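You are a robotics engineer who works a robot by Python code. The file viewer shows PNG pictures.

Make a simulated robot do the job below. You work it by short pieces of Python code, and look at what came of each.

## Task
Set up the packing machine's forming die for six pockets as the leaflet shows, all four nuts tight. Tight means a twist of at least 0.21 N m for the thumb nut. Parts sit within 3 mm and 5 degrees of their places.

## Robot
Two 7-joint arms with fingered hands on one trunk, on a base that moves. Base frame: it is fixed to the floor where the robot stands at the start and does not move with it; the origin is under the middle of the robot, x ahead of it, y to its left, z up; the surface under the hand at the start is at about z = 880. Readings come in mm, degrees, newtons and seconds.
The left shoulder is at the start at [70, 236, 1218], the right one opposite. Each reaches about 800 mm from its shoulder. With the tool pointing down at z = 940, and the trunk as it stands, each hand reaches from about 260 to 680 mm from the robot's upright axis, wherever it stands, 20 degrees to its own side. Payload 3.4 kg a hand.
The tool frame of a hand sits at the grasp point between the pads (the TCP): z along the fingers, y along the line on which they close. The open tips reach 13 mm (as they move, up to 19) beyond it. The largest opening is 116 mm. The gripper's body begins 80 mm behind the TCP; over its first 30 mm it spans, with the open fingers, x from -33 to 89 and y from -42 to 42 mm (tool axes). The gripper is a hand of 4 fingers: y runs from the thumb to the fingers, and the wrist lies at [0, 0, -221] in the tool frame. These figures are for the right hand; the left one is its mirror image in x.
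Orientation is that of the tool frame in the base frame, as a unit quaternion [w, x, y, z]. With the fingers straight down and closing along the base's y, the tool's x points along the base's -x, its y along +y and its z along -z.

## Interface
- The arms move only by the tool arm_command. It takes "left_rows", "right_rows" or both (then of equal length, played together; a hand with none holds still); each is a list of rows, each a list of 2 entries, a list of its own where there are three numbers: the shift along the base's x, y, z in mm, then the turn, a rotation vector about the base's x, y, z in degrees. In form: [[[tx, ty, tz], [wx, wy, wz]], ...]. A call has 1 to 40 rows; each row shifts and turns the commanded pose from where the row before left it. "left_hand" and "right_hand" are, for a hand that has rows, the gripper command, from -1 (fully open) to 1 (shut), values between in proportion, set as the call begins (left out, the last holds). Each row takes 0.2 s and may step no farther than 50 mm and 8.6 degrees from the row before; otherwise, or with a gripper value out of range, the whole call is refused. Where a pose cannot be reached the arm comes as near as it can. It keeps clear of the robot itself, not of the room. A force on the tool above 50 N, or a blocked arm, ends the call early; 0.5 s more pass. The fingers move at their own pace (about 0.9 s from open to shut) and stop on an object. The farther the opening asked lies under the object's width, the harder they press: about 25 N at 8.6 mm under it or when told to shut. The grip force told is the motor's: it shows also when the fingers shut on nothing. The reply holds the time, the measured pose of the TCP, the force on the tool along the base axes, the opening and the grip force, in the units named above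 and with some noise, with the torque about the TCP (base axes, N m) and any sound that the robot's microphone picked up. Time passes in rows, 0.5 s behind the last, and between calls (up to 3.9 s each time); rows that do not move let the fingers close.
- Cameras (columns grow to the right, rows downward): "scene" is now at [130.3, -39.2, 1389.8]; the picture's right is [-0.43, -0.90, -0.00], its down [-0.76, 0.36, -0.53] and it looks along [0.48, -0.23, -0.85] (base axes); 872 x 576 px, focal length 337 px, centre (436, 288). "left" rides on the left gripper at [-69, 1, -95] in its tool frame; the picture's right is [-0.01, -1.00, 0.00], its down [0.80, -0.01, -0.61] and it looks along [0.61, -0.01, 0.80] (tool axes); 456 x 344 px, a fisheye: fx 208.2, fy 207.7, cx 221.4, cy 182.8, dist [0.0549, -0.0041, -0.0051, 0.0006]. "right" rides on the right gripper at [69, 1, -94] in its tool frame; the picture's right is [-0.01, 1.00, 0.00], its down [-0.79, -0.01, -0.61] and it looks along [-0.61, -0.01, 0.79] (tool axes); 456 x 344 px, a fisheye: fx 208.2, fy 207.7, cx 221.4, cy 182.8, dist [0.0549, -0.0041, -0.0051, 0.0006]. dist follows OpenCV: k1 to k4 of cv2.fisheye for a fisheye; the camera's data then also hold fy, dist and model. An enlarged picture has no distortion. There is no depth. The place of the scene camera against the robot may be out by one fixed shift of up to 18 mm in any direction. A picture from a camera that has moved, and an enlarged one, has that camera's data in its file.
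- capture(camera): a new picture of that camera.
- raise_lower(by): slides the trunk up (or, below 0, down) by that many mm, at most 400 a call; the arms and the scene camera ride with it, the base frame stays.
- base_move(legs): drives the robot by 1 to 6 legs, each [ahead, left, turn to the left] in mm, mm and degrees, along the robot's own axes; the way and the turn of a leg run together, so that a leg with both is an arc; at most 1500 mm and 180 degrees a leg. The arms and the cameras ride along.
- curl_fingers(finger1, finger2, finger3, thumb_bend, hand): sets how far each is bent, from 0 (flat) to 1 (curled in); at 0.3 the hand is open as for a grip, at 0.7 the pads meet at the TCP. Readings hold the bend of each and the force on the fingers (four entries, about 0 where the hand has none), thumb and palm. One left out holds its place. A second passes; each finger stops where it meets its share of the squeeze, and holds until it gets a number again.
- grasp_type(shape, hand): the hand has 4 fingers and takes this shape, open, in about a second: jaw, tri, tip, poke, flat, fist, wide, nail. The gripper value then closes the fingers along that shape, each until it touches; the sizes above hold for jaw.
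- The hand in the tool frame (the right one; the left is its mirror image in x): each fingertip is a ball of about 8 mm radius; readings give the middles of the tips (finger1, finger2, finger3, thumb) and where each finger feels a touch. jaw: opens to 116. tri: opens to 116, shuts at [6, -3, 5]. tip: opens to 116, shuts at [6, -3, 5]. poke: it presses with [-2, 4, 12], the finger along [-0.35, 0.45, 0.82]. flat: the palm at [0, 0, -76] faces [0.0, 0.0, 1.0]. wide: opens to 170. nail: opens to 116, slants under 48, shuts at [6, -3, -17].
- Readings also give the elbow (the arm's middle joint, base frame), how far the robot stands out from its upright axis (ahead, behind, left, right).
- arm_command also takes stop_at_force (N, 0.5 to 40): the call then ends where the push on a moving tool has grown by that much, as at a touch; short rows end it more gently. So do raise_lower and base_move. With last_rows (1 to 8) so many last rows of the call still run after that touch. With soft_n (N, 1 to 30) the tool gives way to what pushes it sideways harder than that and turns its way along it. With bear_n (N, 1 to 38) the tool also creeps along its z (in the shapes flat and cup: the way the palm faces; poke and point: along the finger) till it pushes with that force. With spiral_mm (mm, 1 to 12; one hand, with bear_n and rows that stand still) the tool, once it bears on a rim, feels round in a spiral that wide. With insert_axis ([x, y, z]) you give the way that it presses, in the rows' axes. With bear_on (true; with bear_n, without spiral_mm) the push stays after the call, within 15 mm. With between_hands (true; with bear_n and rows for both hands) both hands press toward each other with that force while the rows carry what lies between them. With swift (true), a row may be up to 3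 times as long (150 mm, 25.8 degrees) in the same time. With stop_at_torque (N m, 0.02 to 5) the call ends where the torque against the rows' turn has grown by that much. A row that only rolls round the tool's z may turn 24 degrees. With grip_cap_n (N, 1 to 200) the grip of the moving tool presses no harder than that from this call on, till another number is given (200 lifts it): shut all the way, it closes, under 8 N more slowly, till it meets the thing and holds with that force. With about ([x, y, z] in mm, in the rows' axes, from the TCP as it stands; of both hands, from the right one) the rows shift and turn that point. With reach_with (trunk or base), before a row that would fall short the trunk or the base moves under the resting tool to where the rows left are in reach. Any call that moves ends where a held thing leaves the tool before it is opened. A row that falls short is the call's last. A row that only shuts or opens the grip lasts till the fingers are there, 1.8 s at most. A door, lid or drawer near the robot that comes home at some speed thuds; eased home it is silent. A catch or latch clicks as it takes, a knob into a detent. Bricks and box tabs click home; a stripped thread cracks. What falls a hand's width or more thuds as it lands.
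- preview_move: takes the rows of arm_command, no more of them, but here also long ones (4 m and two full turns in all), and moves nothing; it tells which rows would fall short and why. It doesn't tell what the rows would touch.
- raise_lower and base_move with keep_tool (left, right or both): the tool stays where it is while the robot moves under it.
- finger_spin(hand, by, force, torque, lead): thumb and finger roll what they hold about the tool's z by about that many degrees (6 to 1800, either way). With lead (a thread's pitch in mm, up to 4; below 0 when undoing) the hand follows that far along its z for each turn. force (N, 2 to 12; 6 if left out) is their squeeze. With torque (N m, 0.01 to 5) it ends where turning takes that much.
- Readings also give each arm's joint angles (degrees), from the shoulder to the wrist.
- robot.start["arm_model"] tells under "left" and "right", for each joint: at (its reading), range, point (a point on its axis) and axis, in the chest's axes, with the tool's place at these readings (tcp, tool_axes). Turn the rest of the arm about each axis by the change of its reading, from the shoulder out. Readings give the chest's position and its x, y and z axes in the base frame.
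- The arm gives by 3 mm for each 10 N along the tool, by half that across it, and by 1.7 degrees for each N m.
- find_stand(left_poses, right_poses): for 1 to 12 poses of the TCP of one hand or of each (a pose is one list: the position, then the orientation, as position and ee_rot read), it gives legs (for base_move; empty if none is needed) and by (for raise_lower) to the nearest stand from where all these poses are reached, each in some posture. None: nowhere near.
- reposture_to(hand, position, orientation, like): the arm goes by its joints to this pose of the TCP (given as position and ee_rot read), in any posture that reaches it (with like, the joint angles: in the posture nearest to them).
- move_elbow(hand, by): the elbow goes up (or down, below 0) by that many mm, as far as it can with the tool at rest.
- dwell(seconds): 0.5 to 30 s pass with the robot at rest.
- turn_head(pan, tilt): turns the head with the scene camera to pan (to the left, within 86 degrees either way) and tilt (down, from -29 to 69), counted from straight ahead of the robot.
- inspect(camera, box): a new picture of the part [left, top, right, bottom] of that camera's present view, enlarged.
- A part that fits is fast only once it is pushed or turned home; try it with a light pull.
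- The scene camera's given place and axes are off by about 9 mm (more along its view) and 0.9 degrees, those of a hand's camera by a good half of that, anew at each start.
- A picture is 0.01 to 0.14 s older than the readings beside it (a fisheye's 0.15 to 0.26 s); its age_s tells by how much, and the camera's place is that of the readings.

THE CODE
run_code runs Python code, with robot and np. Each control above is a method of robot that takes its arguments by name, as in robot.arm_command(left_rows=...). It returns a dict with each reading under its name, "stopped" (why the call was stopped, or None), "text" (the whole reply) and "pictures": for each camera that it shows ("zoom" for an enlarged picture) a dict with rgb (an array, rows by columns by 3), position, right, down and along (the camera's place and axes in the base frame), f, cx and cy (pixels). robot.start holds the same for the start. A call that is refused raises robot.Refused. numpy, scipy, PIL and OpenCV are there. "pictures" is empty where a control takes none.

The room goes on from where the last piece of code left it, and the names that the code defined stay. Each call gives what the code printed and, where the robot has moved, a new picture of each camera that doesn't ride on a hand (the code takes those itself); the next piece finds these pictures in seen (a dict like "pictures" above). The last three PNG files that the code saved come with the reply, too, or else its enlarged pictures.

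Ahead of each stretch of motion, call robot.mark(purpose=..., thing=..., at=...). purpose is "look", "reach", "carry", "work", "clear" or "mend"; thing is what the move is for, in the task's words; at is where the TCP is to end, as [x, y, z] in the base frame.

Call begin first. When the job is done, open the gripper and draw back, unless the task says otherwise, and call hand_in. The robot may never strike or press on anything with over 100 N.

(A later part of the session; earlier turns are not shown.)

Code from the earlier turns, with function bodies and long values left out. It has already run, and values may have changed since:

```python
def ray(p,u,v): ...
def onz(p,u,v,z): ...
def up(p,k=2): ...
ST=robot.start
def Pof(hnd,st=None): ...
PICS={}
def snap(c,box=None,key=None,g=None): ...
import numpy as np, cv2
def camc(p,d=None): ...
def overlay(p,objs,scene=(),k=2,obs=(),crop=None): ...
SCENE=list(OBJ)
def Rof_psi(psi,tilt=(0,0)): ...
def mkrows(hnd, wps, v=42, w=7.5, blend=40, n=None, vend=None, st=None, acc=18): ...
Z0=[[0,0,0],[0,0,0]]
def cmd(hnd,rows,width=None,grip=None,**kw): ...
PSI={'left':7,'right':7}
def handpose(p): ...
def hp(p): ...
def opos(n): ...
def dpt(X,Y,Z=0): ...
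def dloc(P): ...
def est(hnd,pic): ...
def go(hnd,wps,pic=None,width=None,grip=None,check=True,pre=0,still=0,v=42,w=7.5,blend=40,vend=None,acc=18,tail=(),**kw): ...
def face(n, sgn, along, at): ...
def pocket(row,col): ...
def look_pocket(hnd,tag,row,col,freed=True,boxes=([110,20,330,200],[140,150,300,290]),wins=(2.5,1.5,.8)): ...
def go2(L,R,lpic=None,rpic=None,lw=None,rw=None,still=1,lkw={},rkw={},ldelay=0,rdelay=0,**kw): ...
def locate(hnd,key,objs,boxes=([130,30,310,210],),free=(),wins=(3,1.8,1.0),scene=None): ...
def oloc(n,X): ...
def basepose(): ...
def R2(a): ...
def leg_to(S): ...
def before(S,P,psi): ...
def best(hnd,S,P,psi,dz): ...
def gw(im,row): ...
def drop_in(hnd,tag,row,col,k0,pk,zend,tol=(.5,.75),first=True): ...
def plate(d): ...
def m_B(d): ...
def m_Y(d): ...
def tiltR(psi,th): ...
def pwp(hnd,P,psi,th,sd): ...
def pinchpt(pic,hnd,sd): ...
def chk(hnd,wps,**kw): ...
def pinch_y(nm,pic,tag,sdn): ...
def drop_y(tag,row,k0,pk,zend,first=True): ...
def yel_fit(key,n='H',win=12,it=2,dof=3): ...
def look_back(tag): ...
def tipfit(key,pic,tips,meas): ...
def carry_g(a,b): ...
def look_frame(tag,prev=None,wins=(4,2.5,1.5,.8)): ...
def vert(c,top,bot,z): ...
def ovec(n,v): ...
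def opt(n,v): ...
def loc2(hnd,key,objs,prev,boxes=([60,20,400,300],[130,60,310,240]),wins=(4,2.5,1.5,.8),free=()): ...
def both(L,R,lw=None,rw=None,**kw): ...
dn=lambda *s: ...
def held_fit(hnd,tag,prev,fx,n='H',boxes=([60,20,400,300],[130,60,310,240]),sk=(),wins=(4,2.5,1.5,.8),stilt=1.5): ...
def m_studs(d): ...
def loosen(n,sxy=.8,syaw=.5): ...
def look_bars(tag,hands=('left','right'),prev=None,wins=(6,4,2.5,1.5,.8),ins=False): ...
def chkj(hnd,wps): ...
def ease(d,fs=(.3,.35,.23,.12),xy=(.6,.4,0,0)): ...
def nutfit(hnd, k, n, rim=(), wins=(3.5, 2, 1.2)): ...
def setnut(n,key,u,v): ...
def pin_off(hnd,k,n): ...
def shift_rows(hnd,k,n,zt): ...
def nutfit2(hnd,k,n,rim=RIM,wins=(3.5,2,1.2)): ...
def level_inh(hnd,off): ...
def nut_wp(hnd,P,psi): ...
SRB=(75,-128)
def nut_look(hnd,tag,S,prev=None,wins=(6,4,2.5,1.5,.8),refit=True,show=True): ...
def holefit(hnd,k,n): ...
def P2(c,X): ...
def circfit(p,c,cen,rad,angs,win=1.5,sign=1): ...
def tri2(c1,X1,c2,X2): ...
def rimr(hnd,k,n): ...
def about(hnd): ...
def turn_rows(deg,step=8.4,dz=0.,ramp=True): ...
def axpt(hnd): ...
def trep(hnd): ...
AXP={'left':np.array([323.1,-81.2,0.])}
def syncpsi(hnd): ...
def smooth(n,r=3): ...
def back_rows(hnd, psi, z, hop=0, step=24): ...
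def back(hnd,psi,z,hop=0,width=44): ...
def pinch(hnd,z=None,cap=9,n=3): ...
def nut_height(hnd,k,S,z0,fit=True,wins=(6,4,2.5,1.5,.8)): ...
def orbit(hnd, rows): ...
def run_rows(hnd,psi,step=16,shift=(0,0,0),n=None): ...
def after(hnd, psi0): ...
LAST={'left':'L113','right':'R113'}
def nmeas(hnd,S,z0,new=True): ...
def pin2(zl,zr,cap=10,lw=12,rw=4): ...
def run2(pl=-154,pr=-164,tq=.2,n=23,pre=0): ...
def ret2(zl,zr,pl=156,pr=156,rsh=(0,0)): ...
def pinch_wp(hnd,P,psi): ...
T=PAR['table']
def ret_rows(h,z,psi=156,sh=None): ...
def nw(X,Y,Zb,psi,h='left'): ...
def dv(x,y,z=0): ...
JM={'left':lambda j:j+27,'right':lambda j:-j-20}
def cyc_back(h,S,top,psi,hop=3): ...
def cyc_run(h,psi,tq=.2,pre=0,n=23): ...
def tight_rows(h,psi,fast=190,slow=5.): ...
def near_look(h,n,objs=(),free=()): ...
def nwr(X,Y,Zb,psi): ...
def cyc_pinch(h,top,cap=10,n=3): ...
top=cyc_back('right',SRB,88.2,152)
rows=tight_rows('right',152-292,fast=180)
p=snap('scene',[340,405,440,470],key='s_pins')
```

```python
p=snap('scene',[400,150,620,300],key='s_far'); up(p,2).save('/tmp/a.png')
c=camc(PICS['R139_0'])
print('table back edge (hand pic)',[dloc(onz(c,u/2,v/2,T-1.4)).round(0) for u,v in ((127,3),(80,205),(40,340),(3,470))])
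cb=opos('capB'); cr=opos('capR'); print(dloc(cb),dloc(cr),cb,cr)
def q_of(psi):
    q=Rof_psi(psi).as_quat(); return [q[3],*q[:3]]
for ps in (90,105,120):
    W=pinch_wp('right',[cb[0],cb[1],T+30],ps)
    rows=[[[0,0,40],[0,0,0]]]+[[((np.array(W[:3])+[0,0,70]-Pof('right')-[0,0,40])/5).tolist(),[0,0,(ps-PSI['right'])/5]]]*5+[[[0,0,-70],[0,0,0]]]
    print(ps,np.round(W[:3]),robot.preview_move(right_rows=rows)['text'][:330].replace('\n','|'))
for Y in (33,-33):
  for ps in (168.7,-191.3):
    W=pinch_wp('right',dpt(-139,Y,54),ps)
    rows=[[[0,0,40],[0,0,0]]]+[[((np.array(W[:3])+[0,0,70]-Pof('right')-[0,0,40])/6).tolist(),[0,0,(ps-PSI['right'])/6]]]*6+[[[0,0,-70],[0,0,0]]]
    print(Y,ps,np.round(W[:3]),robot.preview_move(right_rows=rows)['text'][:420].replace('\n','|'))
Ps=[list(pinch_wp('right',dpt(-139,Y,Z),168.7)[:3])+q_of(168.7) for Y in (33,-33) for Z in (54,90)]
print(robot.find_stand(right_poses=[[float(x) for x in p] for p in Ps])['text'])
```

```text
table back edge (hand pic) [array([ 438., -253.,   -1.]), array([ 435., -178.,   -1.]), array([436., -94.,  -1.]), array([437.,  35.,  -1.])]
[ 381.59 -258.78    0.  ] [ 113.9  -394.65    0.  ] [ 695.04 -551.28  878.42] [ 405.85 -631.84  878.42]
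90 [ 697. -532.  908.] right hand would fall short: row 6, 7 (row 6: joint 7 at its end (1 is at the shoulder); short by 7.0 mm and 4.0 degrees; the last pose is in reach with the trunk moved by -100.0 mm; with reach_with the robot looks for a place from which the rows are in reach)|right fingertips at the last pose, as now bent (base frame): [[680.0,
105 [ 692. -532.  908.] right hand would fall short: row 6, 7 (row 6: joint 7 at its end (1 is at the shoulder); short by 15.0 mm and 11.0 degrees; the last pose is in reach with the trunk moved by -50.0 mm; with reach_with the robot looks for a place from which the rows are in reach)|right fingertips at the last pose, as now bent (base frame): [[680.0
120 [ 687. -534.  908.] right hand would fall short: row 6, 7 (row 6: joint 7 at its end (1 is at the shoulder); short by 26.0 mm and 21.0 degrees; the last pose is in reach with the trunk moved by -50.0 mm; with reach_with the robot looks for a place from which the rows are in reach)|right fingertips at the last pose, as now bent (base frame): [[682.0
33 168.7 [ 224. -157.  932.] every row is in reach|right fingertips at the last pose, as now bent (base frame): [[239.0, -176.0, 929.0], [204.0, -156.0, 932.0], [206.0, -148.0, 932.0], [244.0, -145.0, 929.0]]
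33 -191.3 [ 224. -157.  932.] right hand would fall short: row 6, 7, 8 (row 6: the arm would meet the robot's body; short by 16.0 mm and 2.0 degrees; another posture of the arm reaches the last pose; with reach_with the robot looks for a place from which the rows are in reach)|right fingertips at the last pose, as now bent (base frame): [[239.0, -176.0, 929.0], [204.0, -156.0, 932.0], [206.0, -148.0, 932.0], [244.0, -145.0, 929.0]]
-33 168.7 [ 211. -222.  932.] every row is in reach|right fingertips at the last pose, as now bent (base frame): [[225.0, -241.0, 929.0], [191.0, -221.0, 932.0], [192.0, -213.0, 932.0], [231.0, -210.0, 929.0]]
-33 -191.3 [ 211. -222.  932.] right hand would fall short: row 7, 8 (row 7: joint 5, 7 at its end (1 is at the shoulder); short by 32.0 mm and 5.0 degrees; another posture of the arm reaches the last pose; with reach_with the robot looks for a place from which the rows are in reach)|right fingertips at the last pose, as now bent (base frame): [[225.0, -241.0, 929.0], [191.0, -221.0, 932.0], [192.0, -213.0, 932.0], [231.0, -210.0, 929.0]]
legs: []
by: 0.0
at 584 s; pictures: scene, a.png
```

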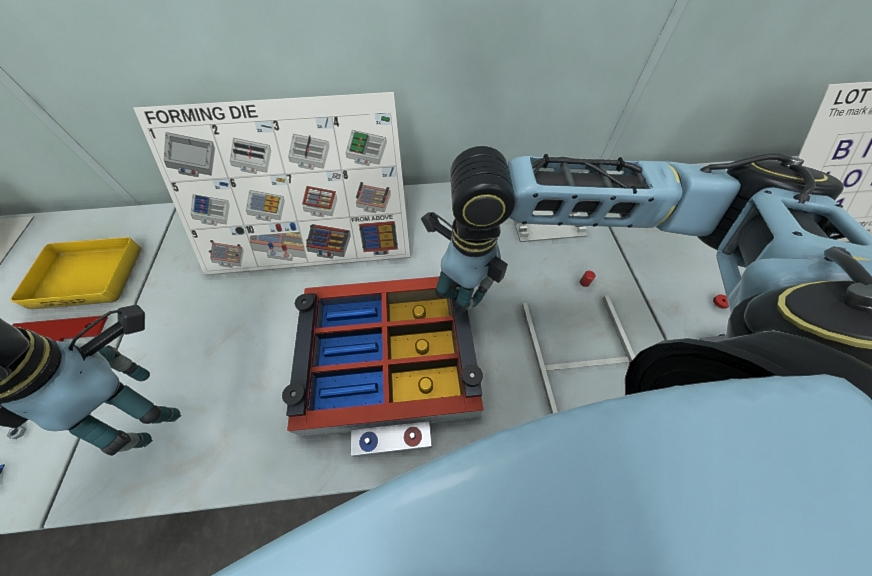

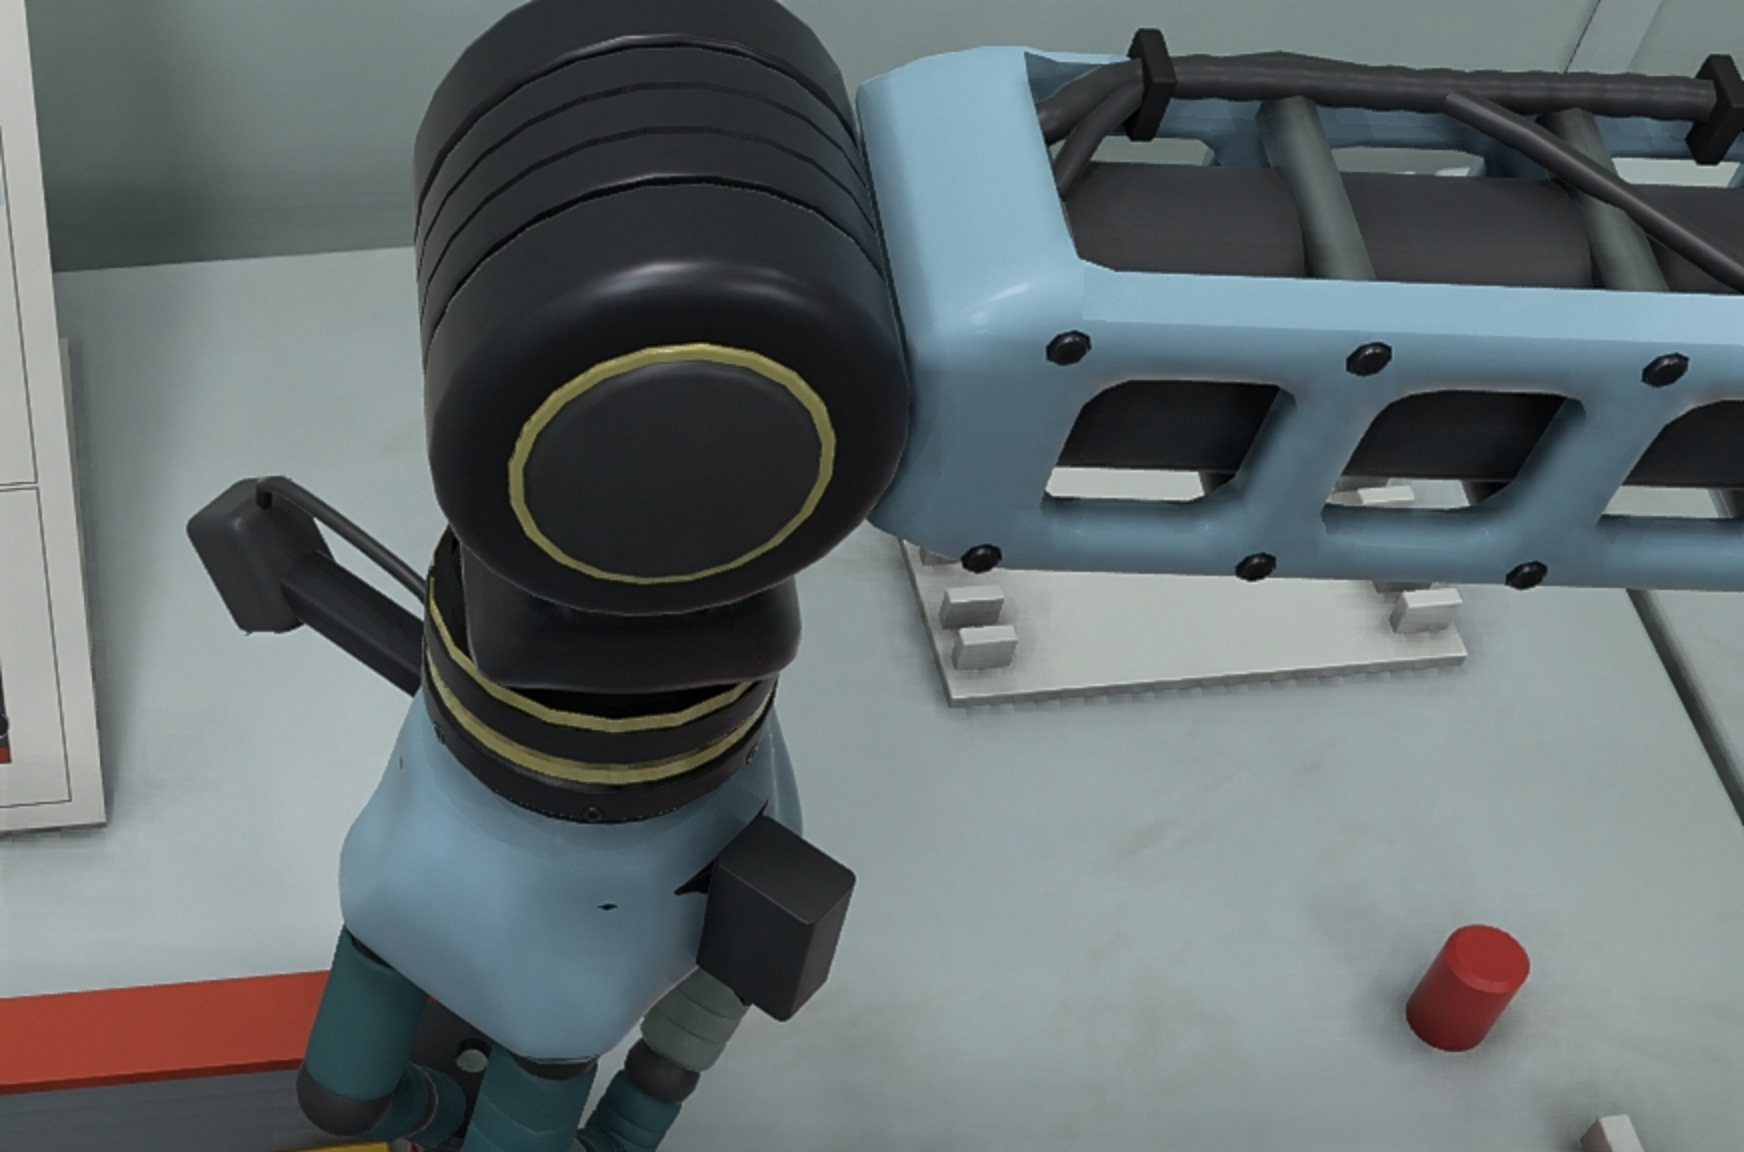

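```python
pl=snap('left',key='Lw'); ps_=snap('scene',key='Sw'); pr=snap('right',key='Rw')
up(pl,3).save('/tmp/a.png'); up(ps_,2).save('/tmp/b.png')
print([k for k in PICS if k.startswith('L13') and '_' not in k])
up(PICS['L133'],3).save('/tmp/c.png')
```

```text
['L130', 'L131', 'L132', 'L133', 'L134', 'L135', 'L136', 'L137', 'L138']
at 584 s; pictures: a.png, b.png, c.png
```

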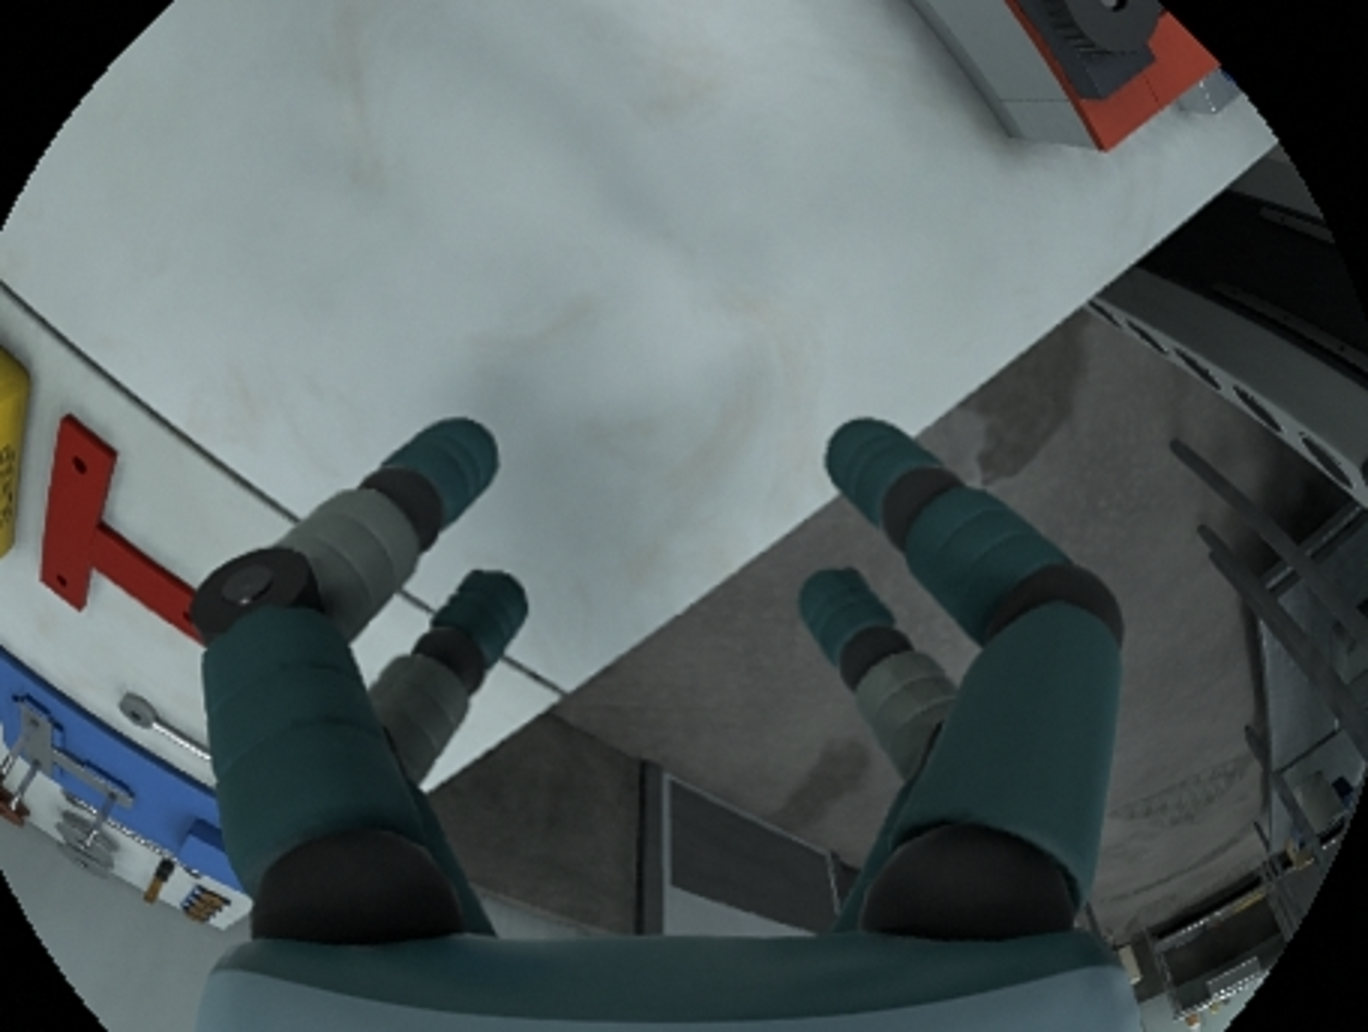

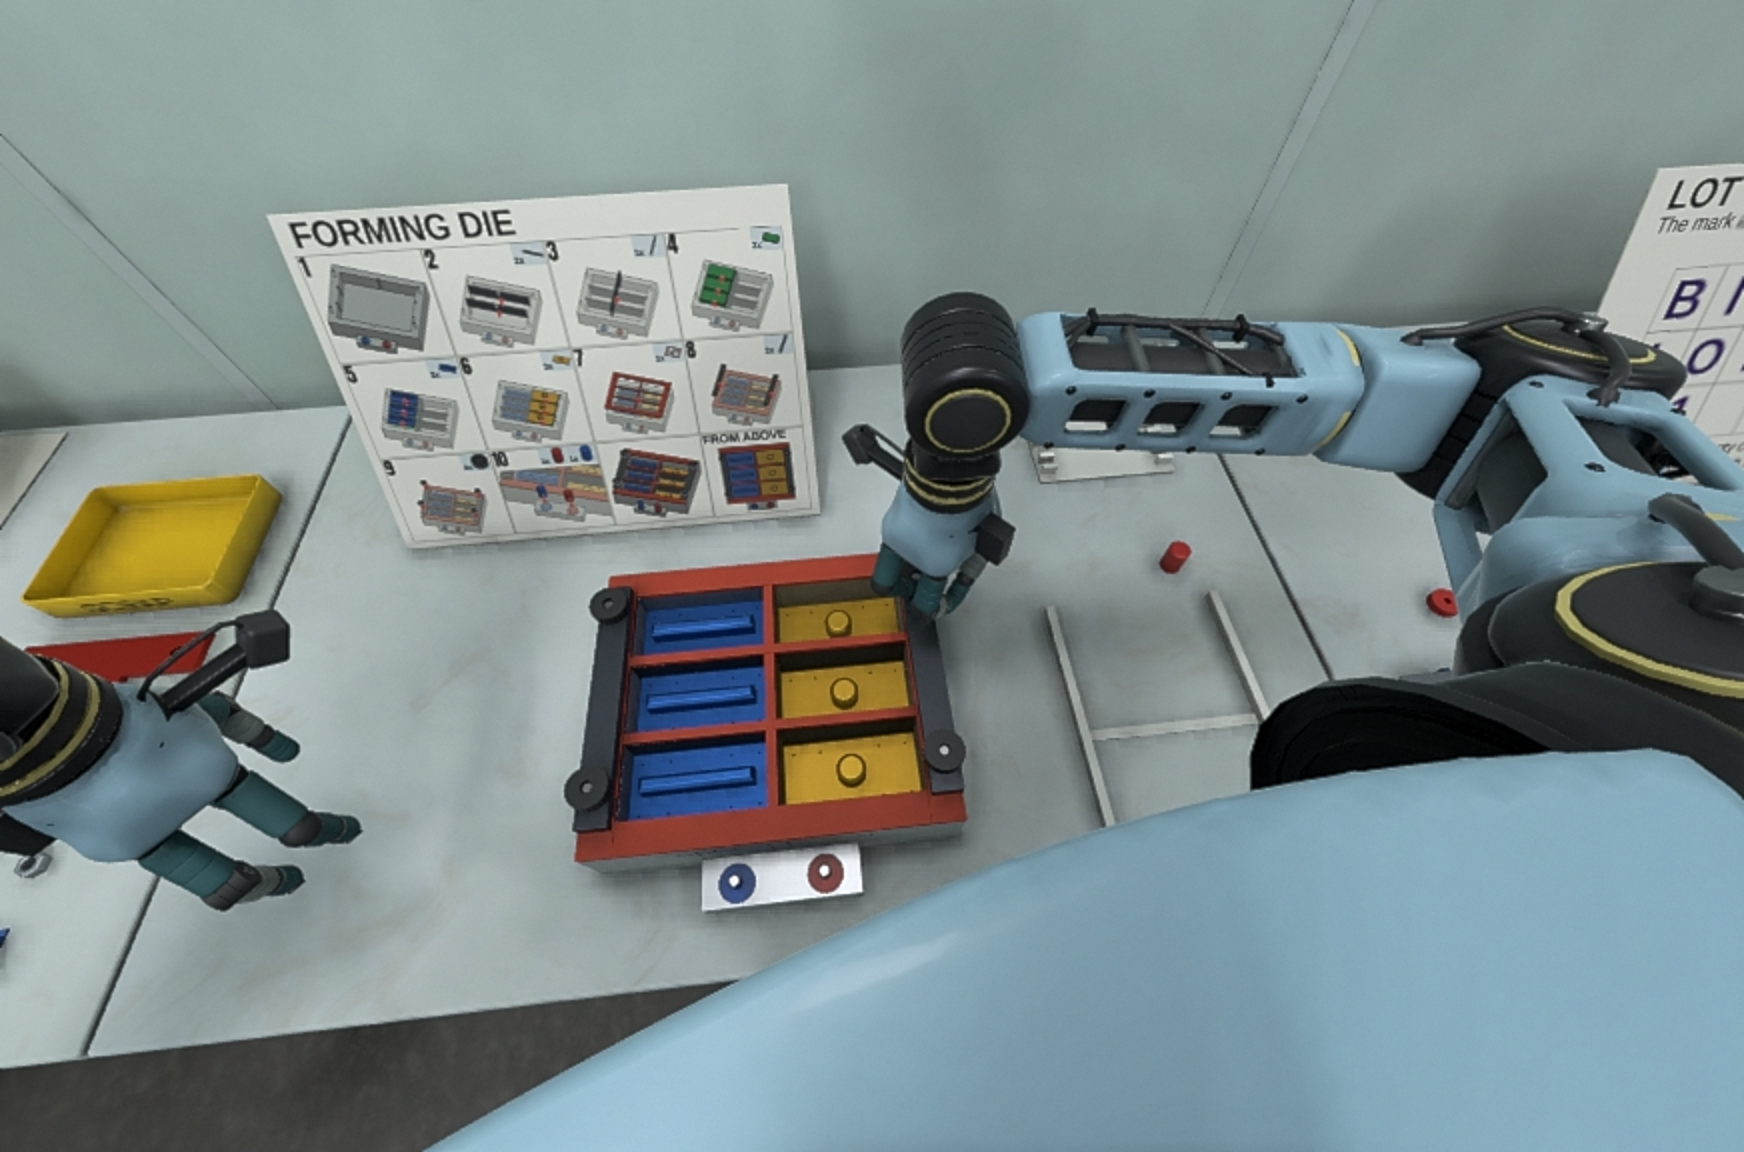

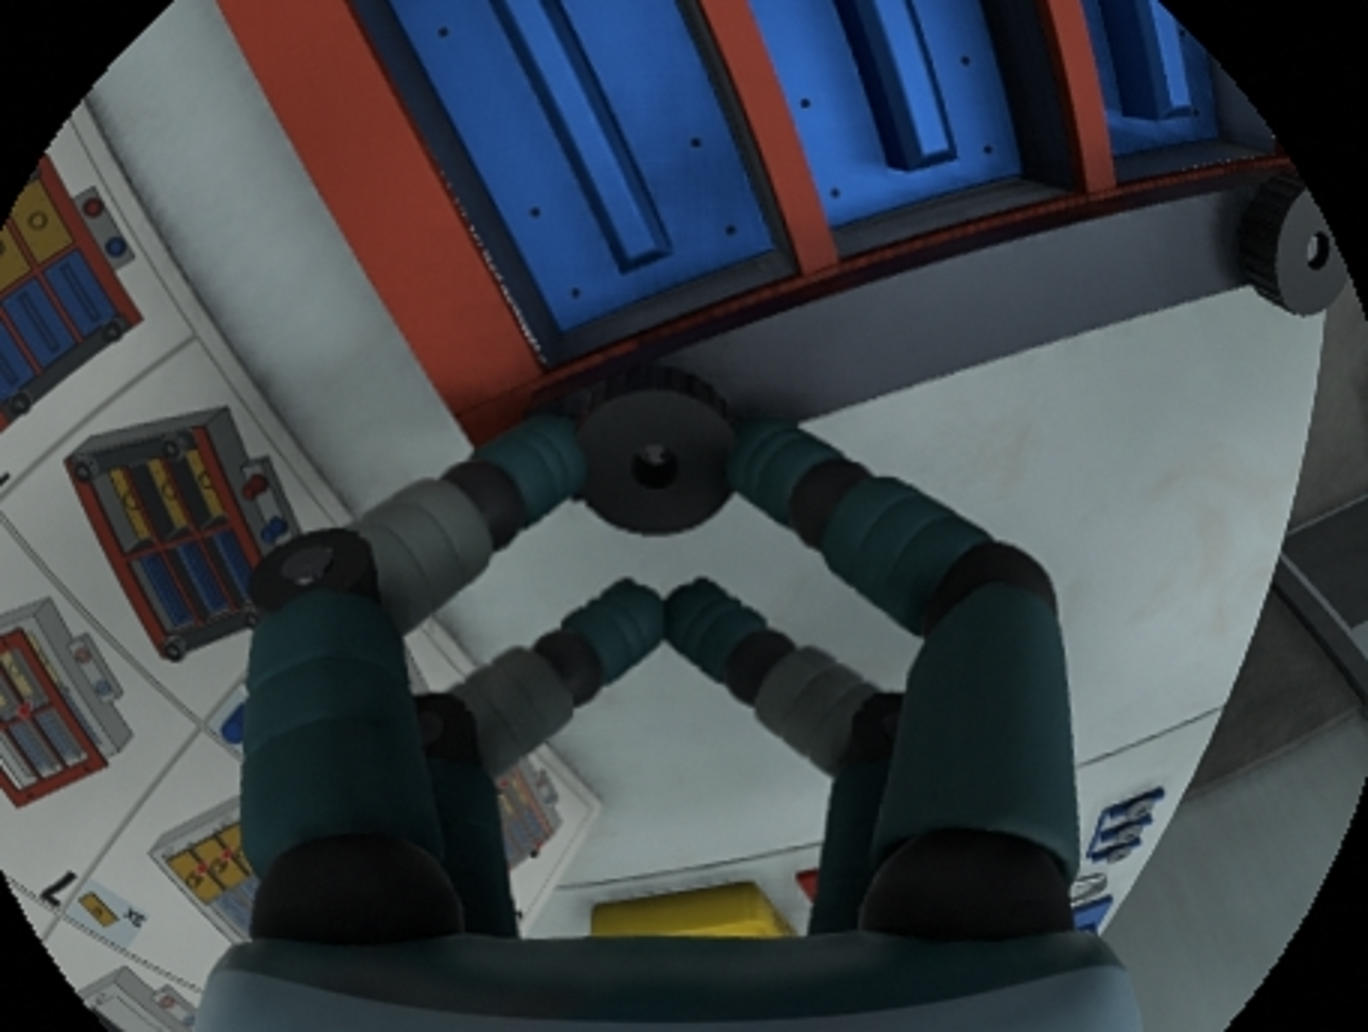

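```python
p0=robot.start['pictures']['scene']; up(p0,2).save('/tmp/a.png'); print(p0['position'],ps_['position'])
print([(k,np.round(PICS[k]['position'])) for k in PICS if PICS[k].get('cam')=='scene' and PICS[k]['f']<340][:40])
```

```text
[ 130.3  -39.2 1389.8] [ 157.5 -250.2 1442.7]
[('S0', array([ 130.,  -39., 1390.])), ('S1', array([ 160., -250., 1390.])), ('S2', array([ 160., -247., 1395.])), ('Sw', array([ 158., -250., 1443.]))]
at 584 s; pictures: a.png
```

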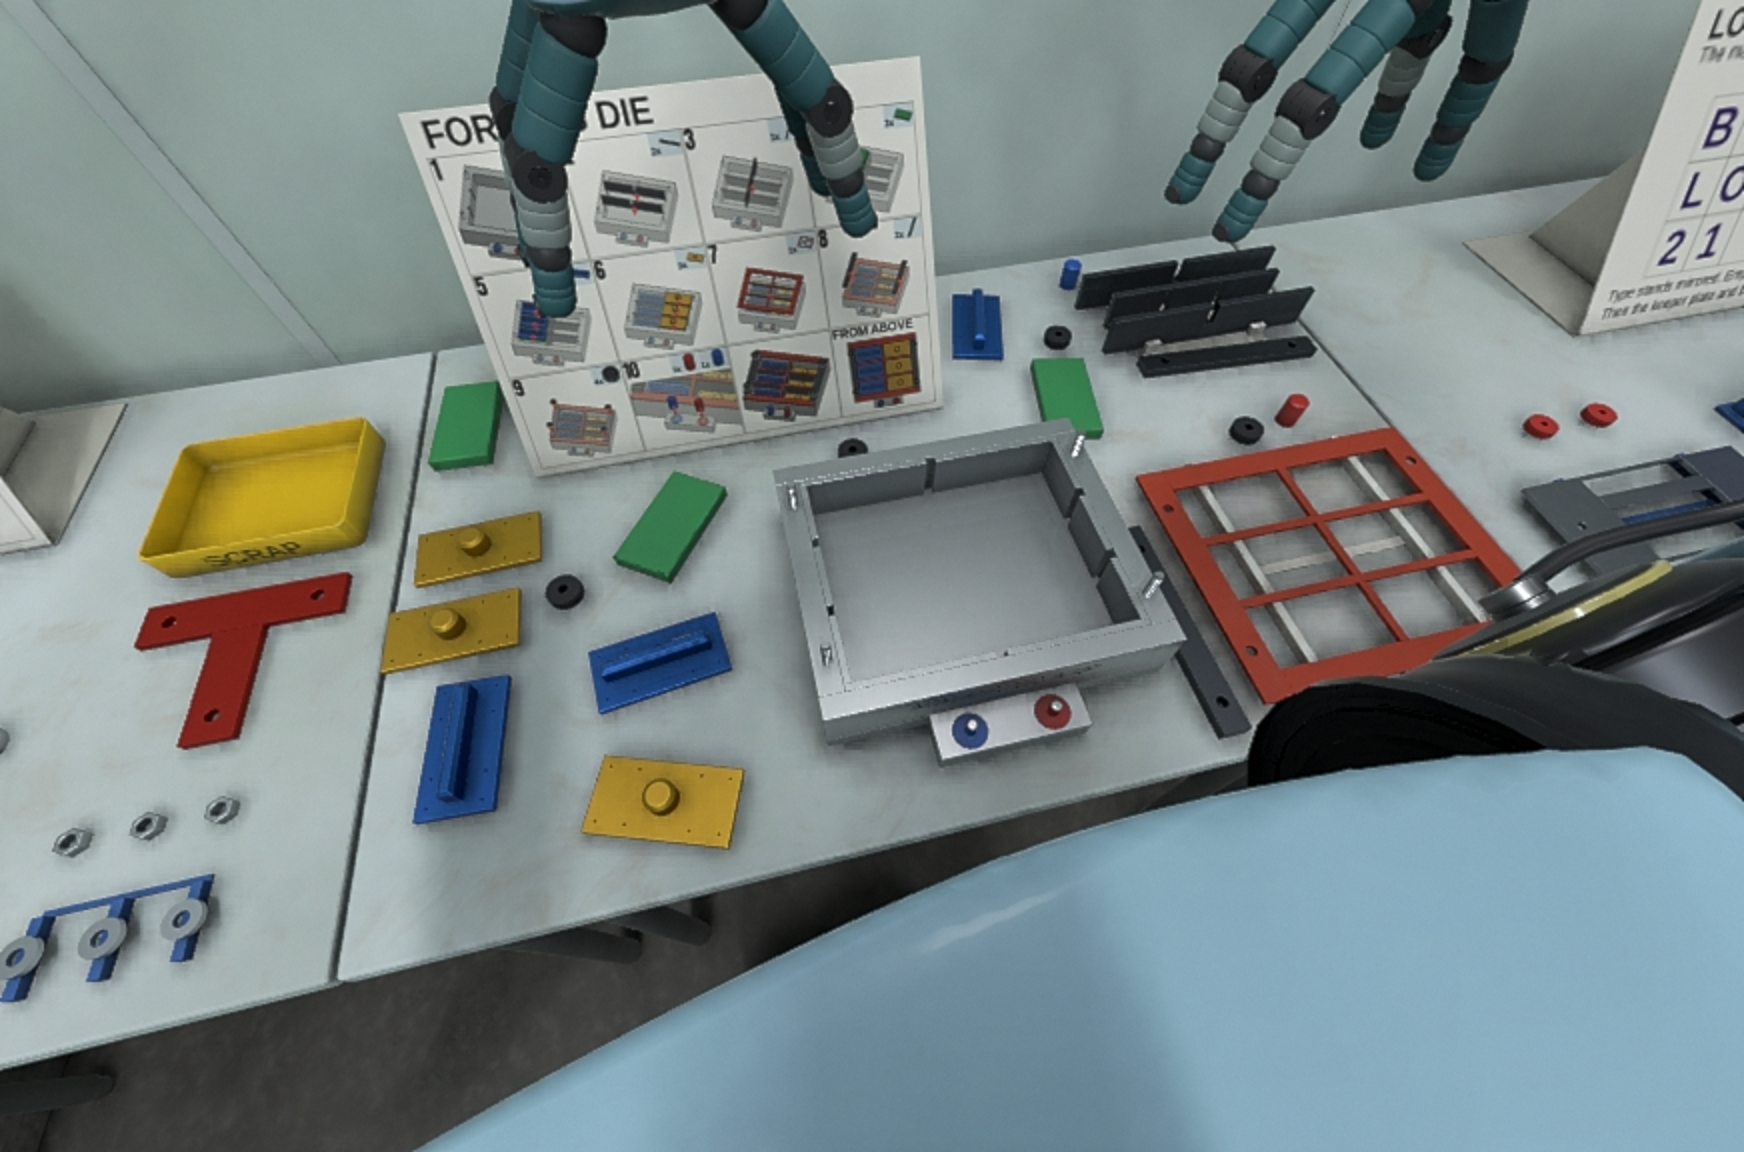

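```python
def az_line(p,pts):
    ds=np.array([ray(p,u/2,v/2) for u,v in pts]); a=np.arctan2(ds[:,1],ds[:,0]); return np.array(p['position'][:2]),a.mean(),np.degrees(a).round(2)
l0=az_line(p0,[(335,362),(215,228),(30,20)]); l1=az_line(ps_,[(280,407),(150,283),(10,148)]); print(l0[2],l1[2])
def isect(l0,l1):
    A=np.array([[np.cos(l0[1]),-np.cos(l1[1])],[np.sin(l0[1]),-np.sin(l1[1])]]); t=np.linalg.solve(A,l1[0]-l0[0]); return l0[0]+t[0]*A[:,0]
P=isect(l0,l1); print('left seam',dloc([*P,T]))
l0=az_line(p0,[(1345,10),(1338,25)]); l1=az_line(ps_,[(1362,5),(1290,155),(1215,310)]); print(l0[2],l1[2]); P=isect(l0,l1); print('right seam',dloc([*P,T]))
print('table edge',[dloc(onz(p0,u/2,v/2,T)).round(0) for u,v in ((200,385),(400,357),(1000,267),(1400,205))],[dloc(onz(ps_,u/2,v/2,T)).round(0) for u,v in ((100,425),(300,408),(850,367))])
```

```text
[19.45 19.75 20.01] [31.4  31.64 31.77]
left seam [535.04 619.19   0.  ]
[-54.87 -54.88] [-48.52 -48.64 -48.78]
right seam [ 522.11 -623.05    0.  ]
table edge [array([457., 706.,   0.]), array([452., 499.,  -0.]), array([ 446., -214.,    0.]), array([ 445., -793.,   -0.])] [array([458., 744.,   0.]), array([459., 525.,   0.]), array([ 452., -123.,    0.])]
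at 584 s; pictures: none, as the robot has not moved
```

```python
def try_pose(P,ps,th=0,up_=70):
    W=pwp('right',P,ps,th,1); R1=Rof_psi(W[3],W[4:6]) if False else None
    wps=[(*(Pof('right')+[0,0,40]),PSI['right'],0,0),(W[0]-30,W[1]+10,W[2]+up_,W[3],W[4],W[5]),W]
    rows=mkrows('right',wps,v=45,w=20,blend=20)
    t=robot.preview_move(right_rows=rows)['text'].split('\n')[0]
    print(ps,th,np.round(W[:3]),np.round(W[4:],1),t[:260])
Pc=np.array([cb[0]+-2.5,cb[1]-1,T+22])
for ps in (-205,-190,-170,-150,60,75,85):
    try_pose(Pc,ps)
for ps in (-190,85,100):
    for th in (-6,6): try_pose(Pc,ps,th)
```

```text
-205 0 [ 676. -543.  909.] [-0. -0.] every row is in reach
-190 0 [ 674. -547.  909.] [-0. -0.] every row is in reach
-170 0 [ 674. -554.  909.] [0. 0.] every row is in reach
-150 0 [ 675. -560.  909.] [0. 0.] every row is in reach
60 0 [ 704. -537.  909.] [0. 0.] right hand would fall short: row 13, 14, 15 (row 13: the arm is stretched; short by 8.0 mm and 0.0 degrees; no clear posture reaches the last pose from here; it does with the base 100.0 mm ahead and 0.0 to the left; it does with the tool turned by [-15.0, -26.
75 0 [ 699. -534.  909.] [0. 0.] right hand would fall short: row 15, 16 (row 15: joint 4 at its end (1 is at the shoulder); short by 24.0 mm and 0.0 degrees; no clear posture reaches the last pose from here; it does with the base 100.0 mm ahead and 0.0 to the left; it does with the tool turn
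85 0 [ 696. -534.  909.] [0. 0.] right hand would fall short: row 16, 17 (row 16: joint 7 at its end (1 is at the shoulder); short by 16.0 mm and 0.0 degrees; the last pose is in reach with the trunk moved by -100.0 mm; with reach_with the robot looks for a place from which the rows are in re
-190 -6 [ 675. -547.  911.] [1.  5.9] right hand would fall short: row 11, 12 (row 11: the arm is stretched; short by 22.0 mm and 0.0 degrees; no clear posture reaches the last pose from here; it does with the base 100.0 mm ahead and 0.0 to the left; it does with the tool turned by [17.0, -25.0, -
-190 6 [ 673. -547.  907.] [-1.  -5.9] every row is in reach
85 -6 [ 696. -534.  911.] [ 6.  -0.5] right hand would fall short: row 16, 17 (row 16: joint 7 at its end (1 is at the shoulder); short by 23.0 mm and 0.0 degrees; the last pose is in reach with the trunk moved by -100.0 mm; with reach_with the robot looks for a place from which the rows are in re
85 6 [ 696. -533.  907.] [-6.   0.5] right hand would fall short: row 16, 17 (row 16: joint 7 at its end (1 is at the shoulder); short by 12.0 mm and 0.0 degrees; the last pose is in reach with the trunk moved by -100.0 mm; with reach_with the robot looks for a place from which the rows are in re
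100 -6 [ 691. -534.  911.] [5.9 1. ] right hand would fall short: row 14, 15, 16, 17 (row 14: joint 7 at its end (1 is at the shoulder); short by 5.0 mm and 3.0 degrees; the last pose is in reach with the trunk moved by -150.0 mm; with reach_with the robot looks for a place from which the rows ar
100 6 [ 691. -532.  907.] [-5.9 -1. ] right hand would fall short: row 15, 16, 17 (row 15: joint 7 at its end (1 is at the shoulder); short by 9.0 mm and 0.0 degrees; the last pose is in reach with the trunk moved by -50.0 mm; with reach_with the robot looks for a place from which the rows are in
at 584 s; pictures: scene
```

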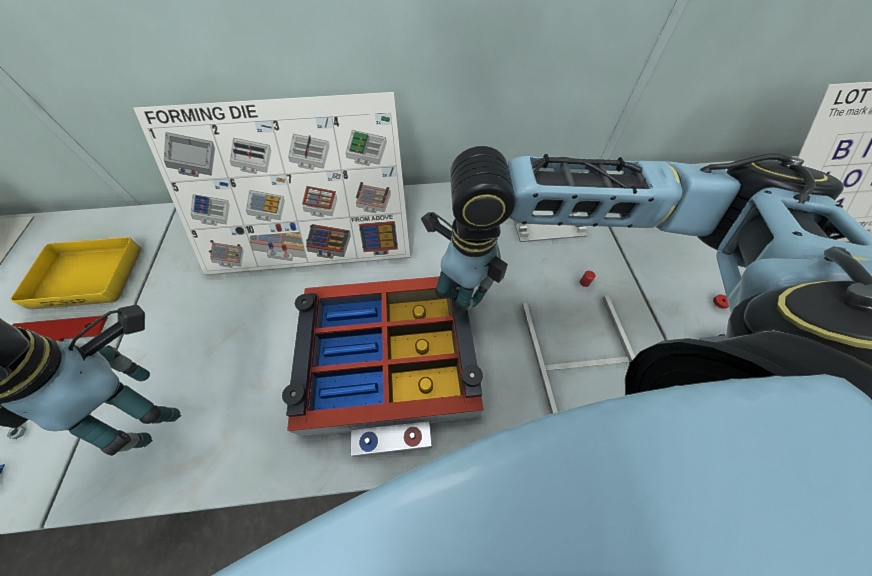

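```python
psiC=-182
W=np.array(pinch_wp('right',[cb[0],cb[1],T+52],psiC)); P0=hp(PICS[LAST['right']])[:3]
robot.mark(purpose='reach',thing='blue cap',at=[float(W[0]),float(W[1]),float(T+30)])
wps=[(P0[0],P0[1],P0[2]+30,PSI['right'],0,0),(W[0]-60,W[1]+35,T+105,psiC+4,0,0),(W[0]-2,W[1],T+70,psiC,0,0),tuple(W)]
for dx in (0,4,8):
    rows=mkrows('right',wps[:-1]+[(W[0]+dx,W[1],T+30,psiC,0,0)],v=34,blend=25,acc=12,st=est('right',LAST['right'])); print(dx,robot.preview_move(right_rows=rows)['text'][:100].split('\n')[0])
r=go('right',wps,pic=LAST['right'],width=38,pre=2,v=34,blend=25,acc=12,still=3)
k,O=near_look('right','capB')
overlay(PICS[k+'_1'],['capB'],SCENE,obs=O).save('/tmp/b.png'); overlay(PICS[k+'_2'],['capB'],SCENE,obs=O).save('/tmp/a.png')
```

```text
0 every row is in reach
4 every row is in reach
8 right hand would fall short: row 15 (row 15: the arm is stretched; short by 5.0 mm and 0.0 degrees; 
right t=589.3 stop=None p=[ 674.  -548.1  932.8] psi=177.5 tilt=[-0.01 -0.34] F=[0.5, 0.9, 0.2] T=[0.01, -0.02, 0.02] w=37.9 g=0.0
   q=[69.9, 33.0, -64.3, 34.3, 68.7, -83.6, 98.3] elbow=[369.4, -551.2, 1196.9] ff=[0.0, 0.0, 0.0, 0.0, 0.1, 0.1]
   >> stops so far: 1, the hardest at 55 N
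R151 [ 675.44 -547.47  931.83  177.59   -0.09   -0.25] [ 361.63 -258.9    53.4 ] reading [ 674.  -548.1  932.8]
capB vs pinch [ 0.5   1.11 53.5 ]
at 589 s; pictures: scene, b.png, a.png
```

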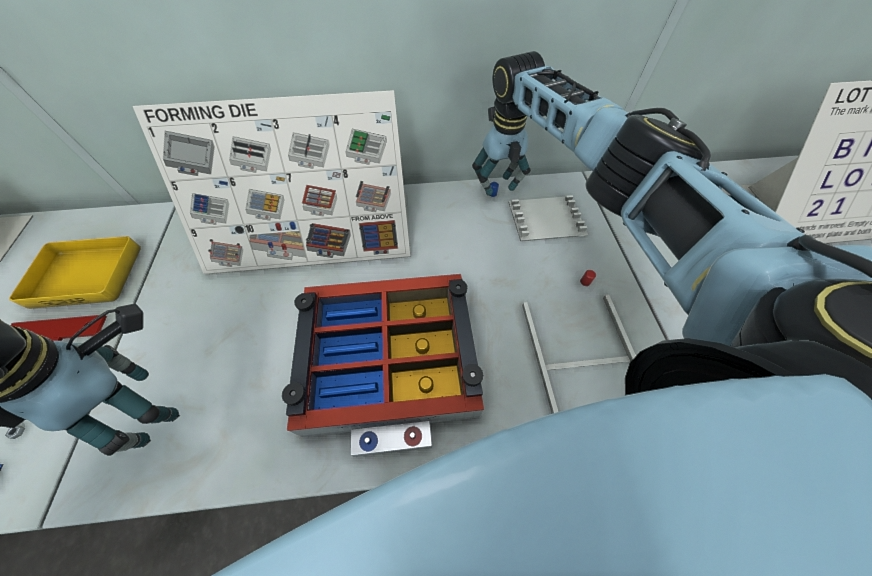

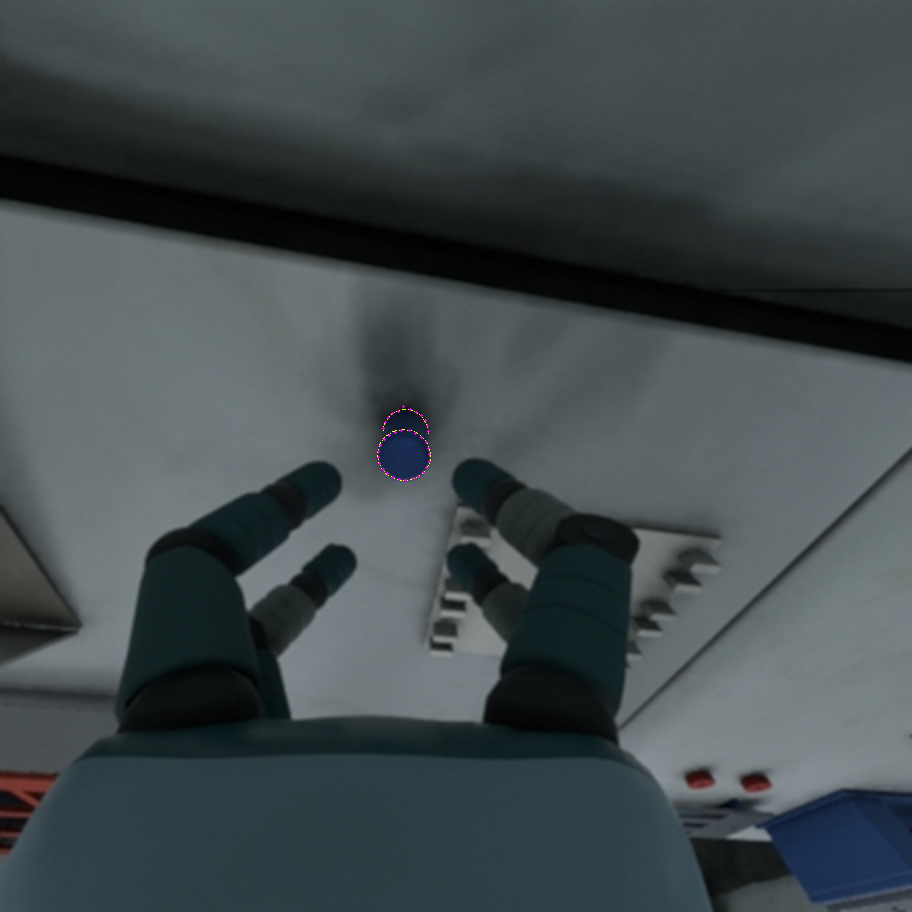

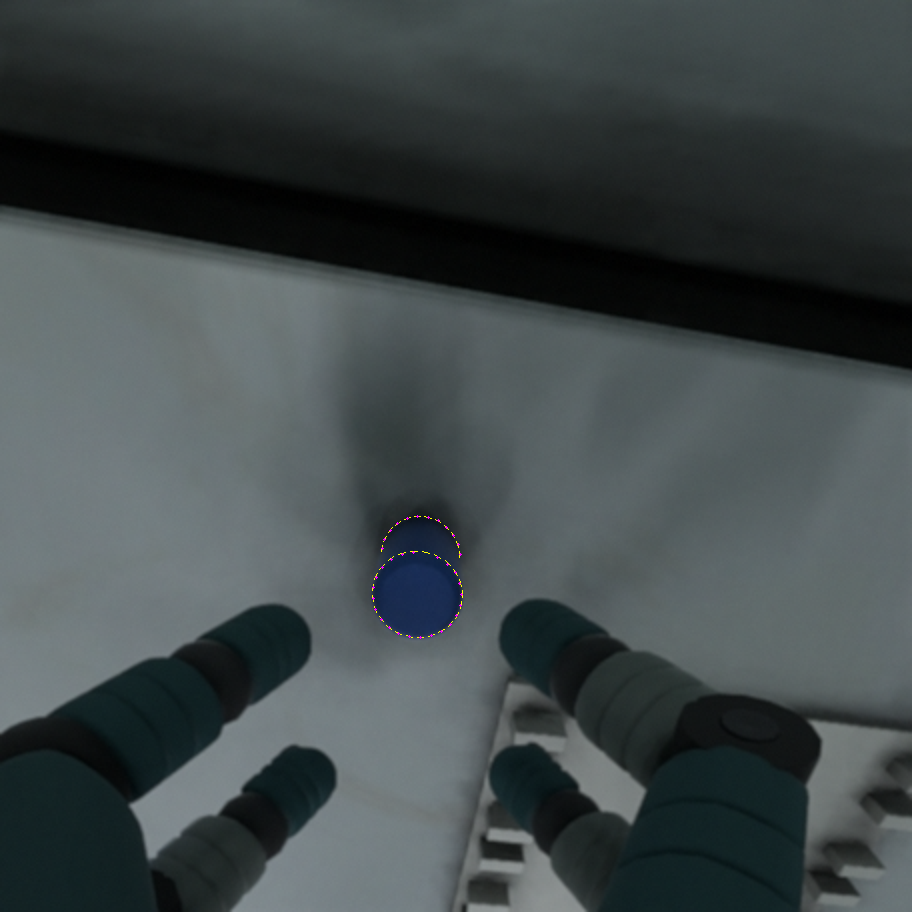

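```python
k=LAST['right']; e=pin_off('right',k,'capB'); X,Rh=handpose(PICS[k]); e[2]-=29.8
rows=[[Rh.apply([e[0]*a,e[1]*b,e[2]*c]).tolist(),[0,0,0]] for a,b,c in ((.4,.4,.3),(.3,.4,.35),(.2,.2,.25),(.1,0,.1))]
print(robot.preview_move(right_rows=rows)['text'][:60])
r=cmd('right',rows+[Z0]*2,stop_at_force=4)
k,O=near_look('right','capB')
overlay(PICS[k+'_0'],['capB'],SCENE,obs=O).save('/tmp/a.png')
```

```text
every row is in reach
right fingertips at the last pose, as 
right t=590.9 stop=None p=[ 674.7 -549.5  909.7] psi=177.6 tilt=[-0.01 -0.34] F=[-1.1, -0.3, -0.1] T=[-0.02, -0.01, 0.02] w=37.9 g=0.1
   q=[69.0, 29.7, -64.1, 27.9, 68.2, -80.4, 95.4] elbow=[371.1, -537.8, 1190.7] ff=[0.0, 0.0, 0.0, 0.1, 0.0, 0.0]
   >> stops so far: 1, the hardest at 55 N
R152 [ 676.18 -547.68  910.06  177.44    0.01   -0.31] [ 362.39 -258.96   31.63] reading [ 674.7 -549.5  909.7]
capB vs pinch [-0.17  0.97 31.73]
at 591 s; pictures: scene, a.png
```

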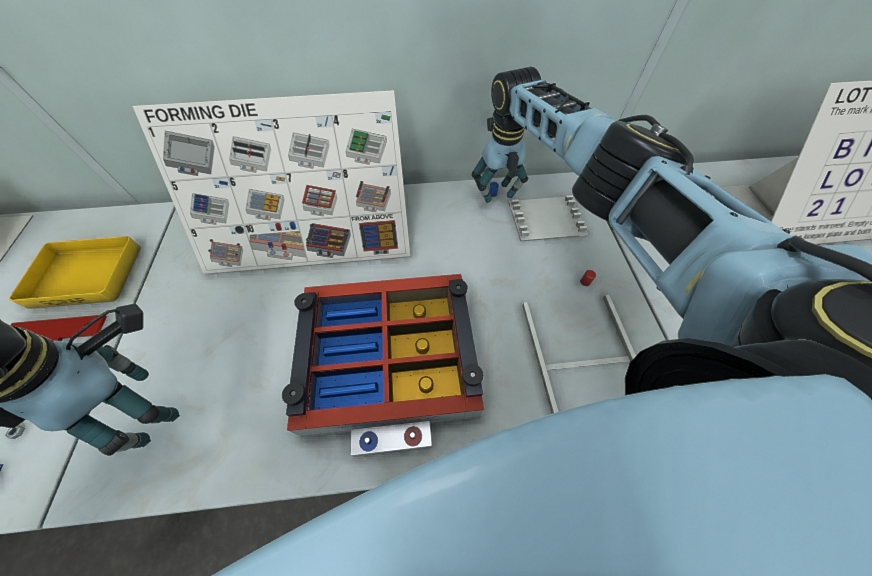

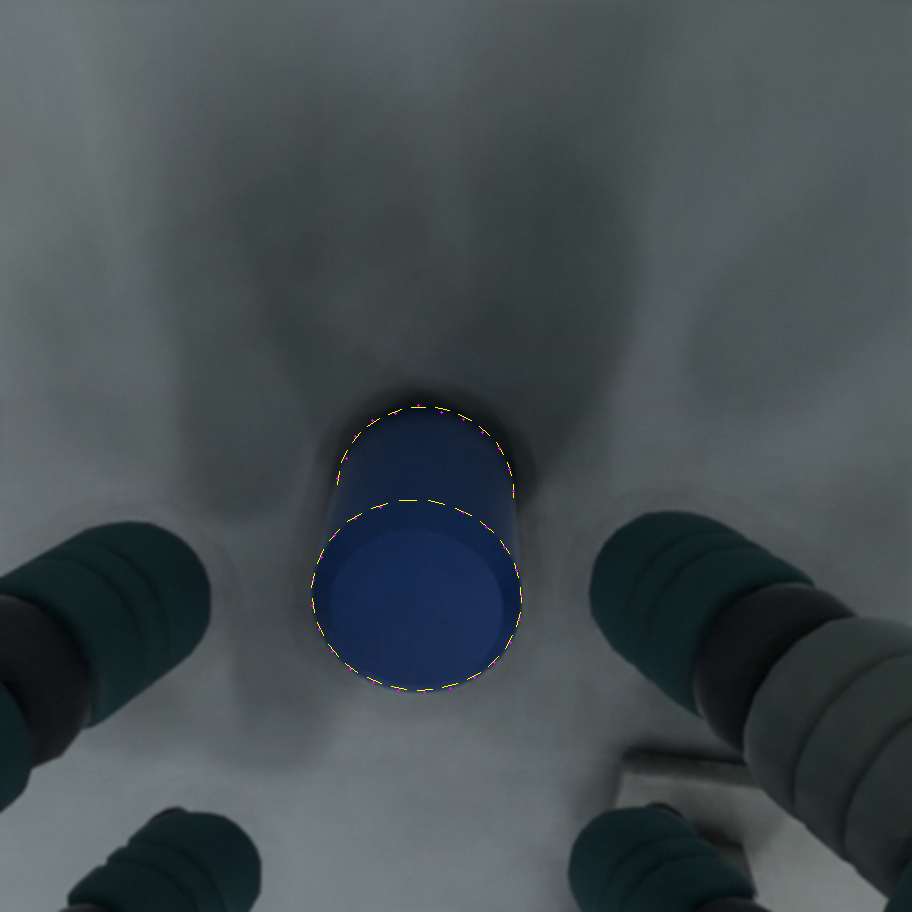

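```python
X,Rh=handpose(PICS[LAST['right']])
r=cmd('right',[[Rh.apply([0,.8,1.6]).tolist(),[0,0,0]]]+[Z0]*4,width=2,grip_cap_n=10); print(ST['right_touch'],ST['right_fingertips'])
k,O=near_look('right','capB')
overlay(PICS[k+'_0'],['capB'],SCENE,obs=O).save('/tmp/a.png')
```

```text
right t=592.5 stop=None p=[ 674.6 -551.   908. ] psi=177.5 tilt=[-0.01 -0.34] F=[-0.4, 0.2, 0.6] T=[0.0, -0.03, -0.03] w=11.1 g=2.3
   q=[69.4, 28.8, -64.0, 25.7, 68.2, -79.9, 94.3] elbow=[373.5, -533.6, 1190.7] ff=[0.5, 0.0, 0.0, 0.1, 0.4, 0.0]
   >> stops so far: 1, the hardest at 55 N
[[18.8, 12.4, 4.9], None, None, [18.0, -7.0, 5.3]] [[19.3, 21.4, 4.9], [-19.3, 9.3, 4.4], [-19.5, -10.3, 3.4], [19.1, -13.8, 5.1]]
R153 [ 676.31 -546.35  907.14  177.4     0.02   -0.38] [ 362.26 -257.63   28.72] reading [ 674.6 -551.   908. ]
capB vs pinch [-0.26  2.29 28.84]
at 593 s; pictures: scene, a.png
```

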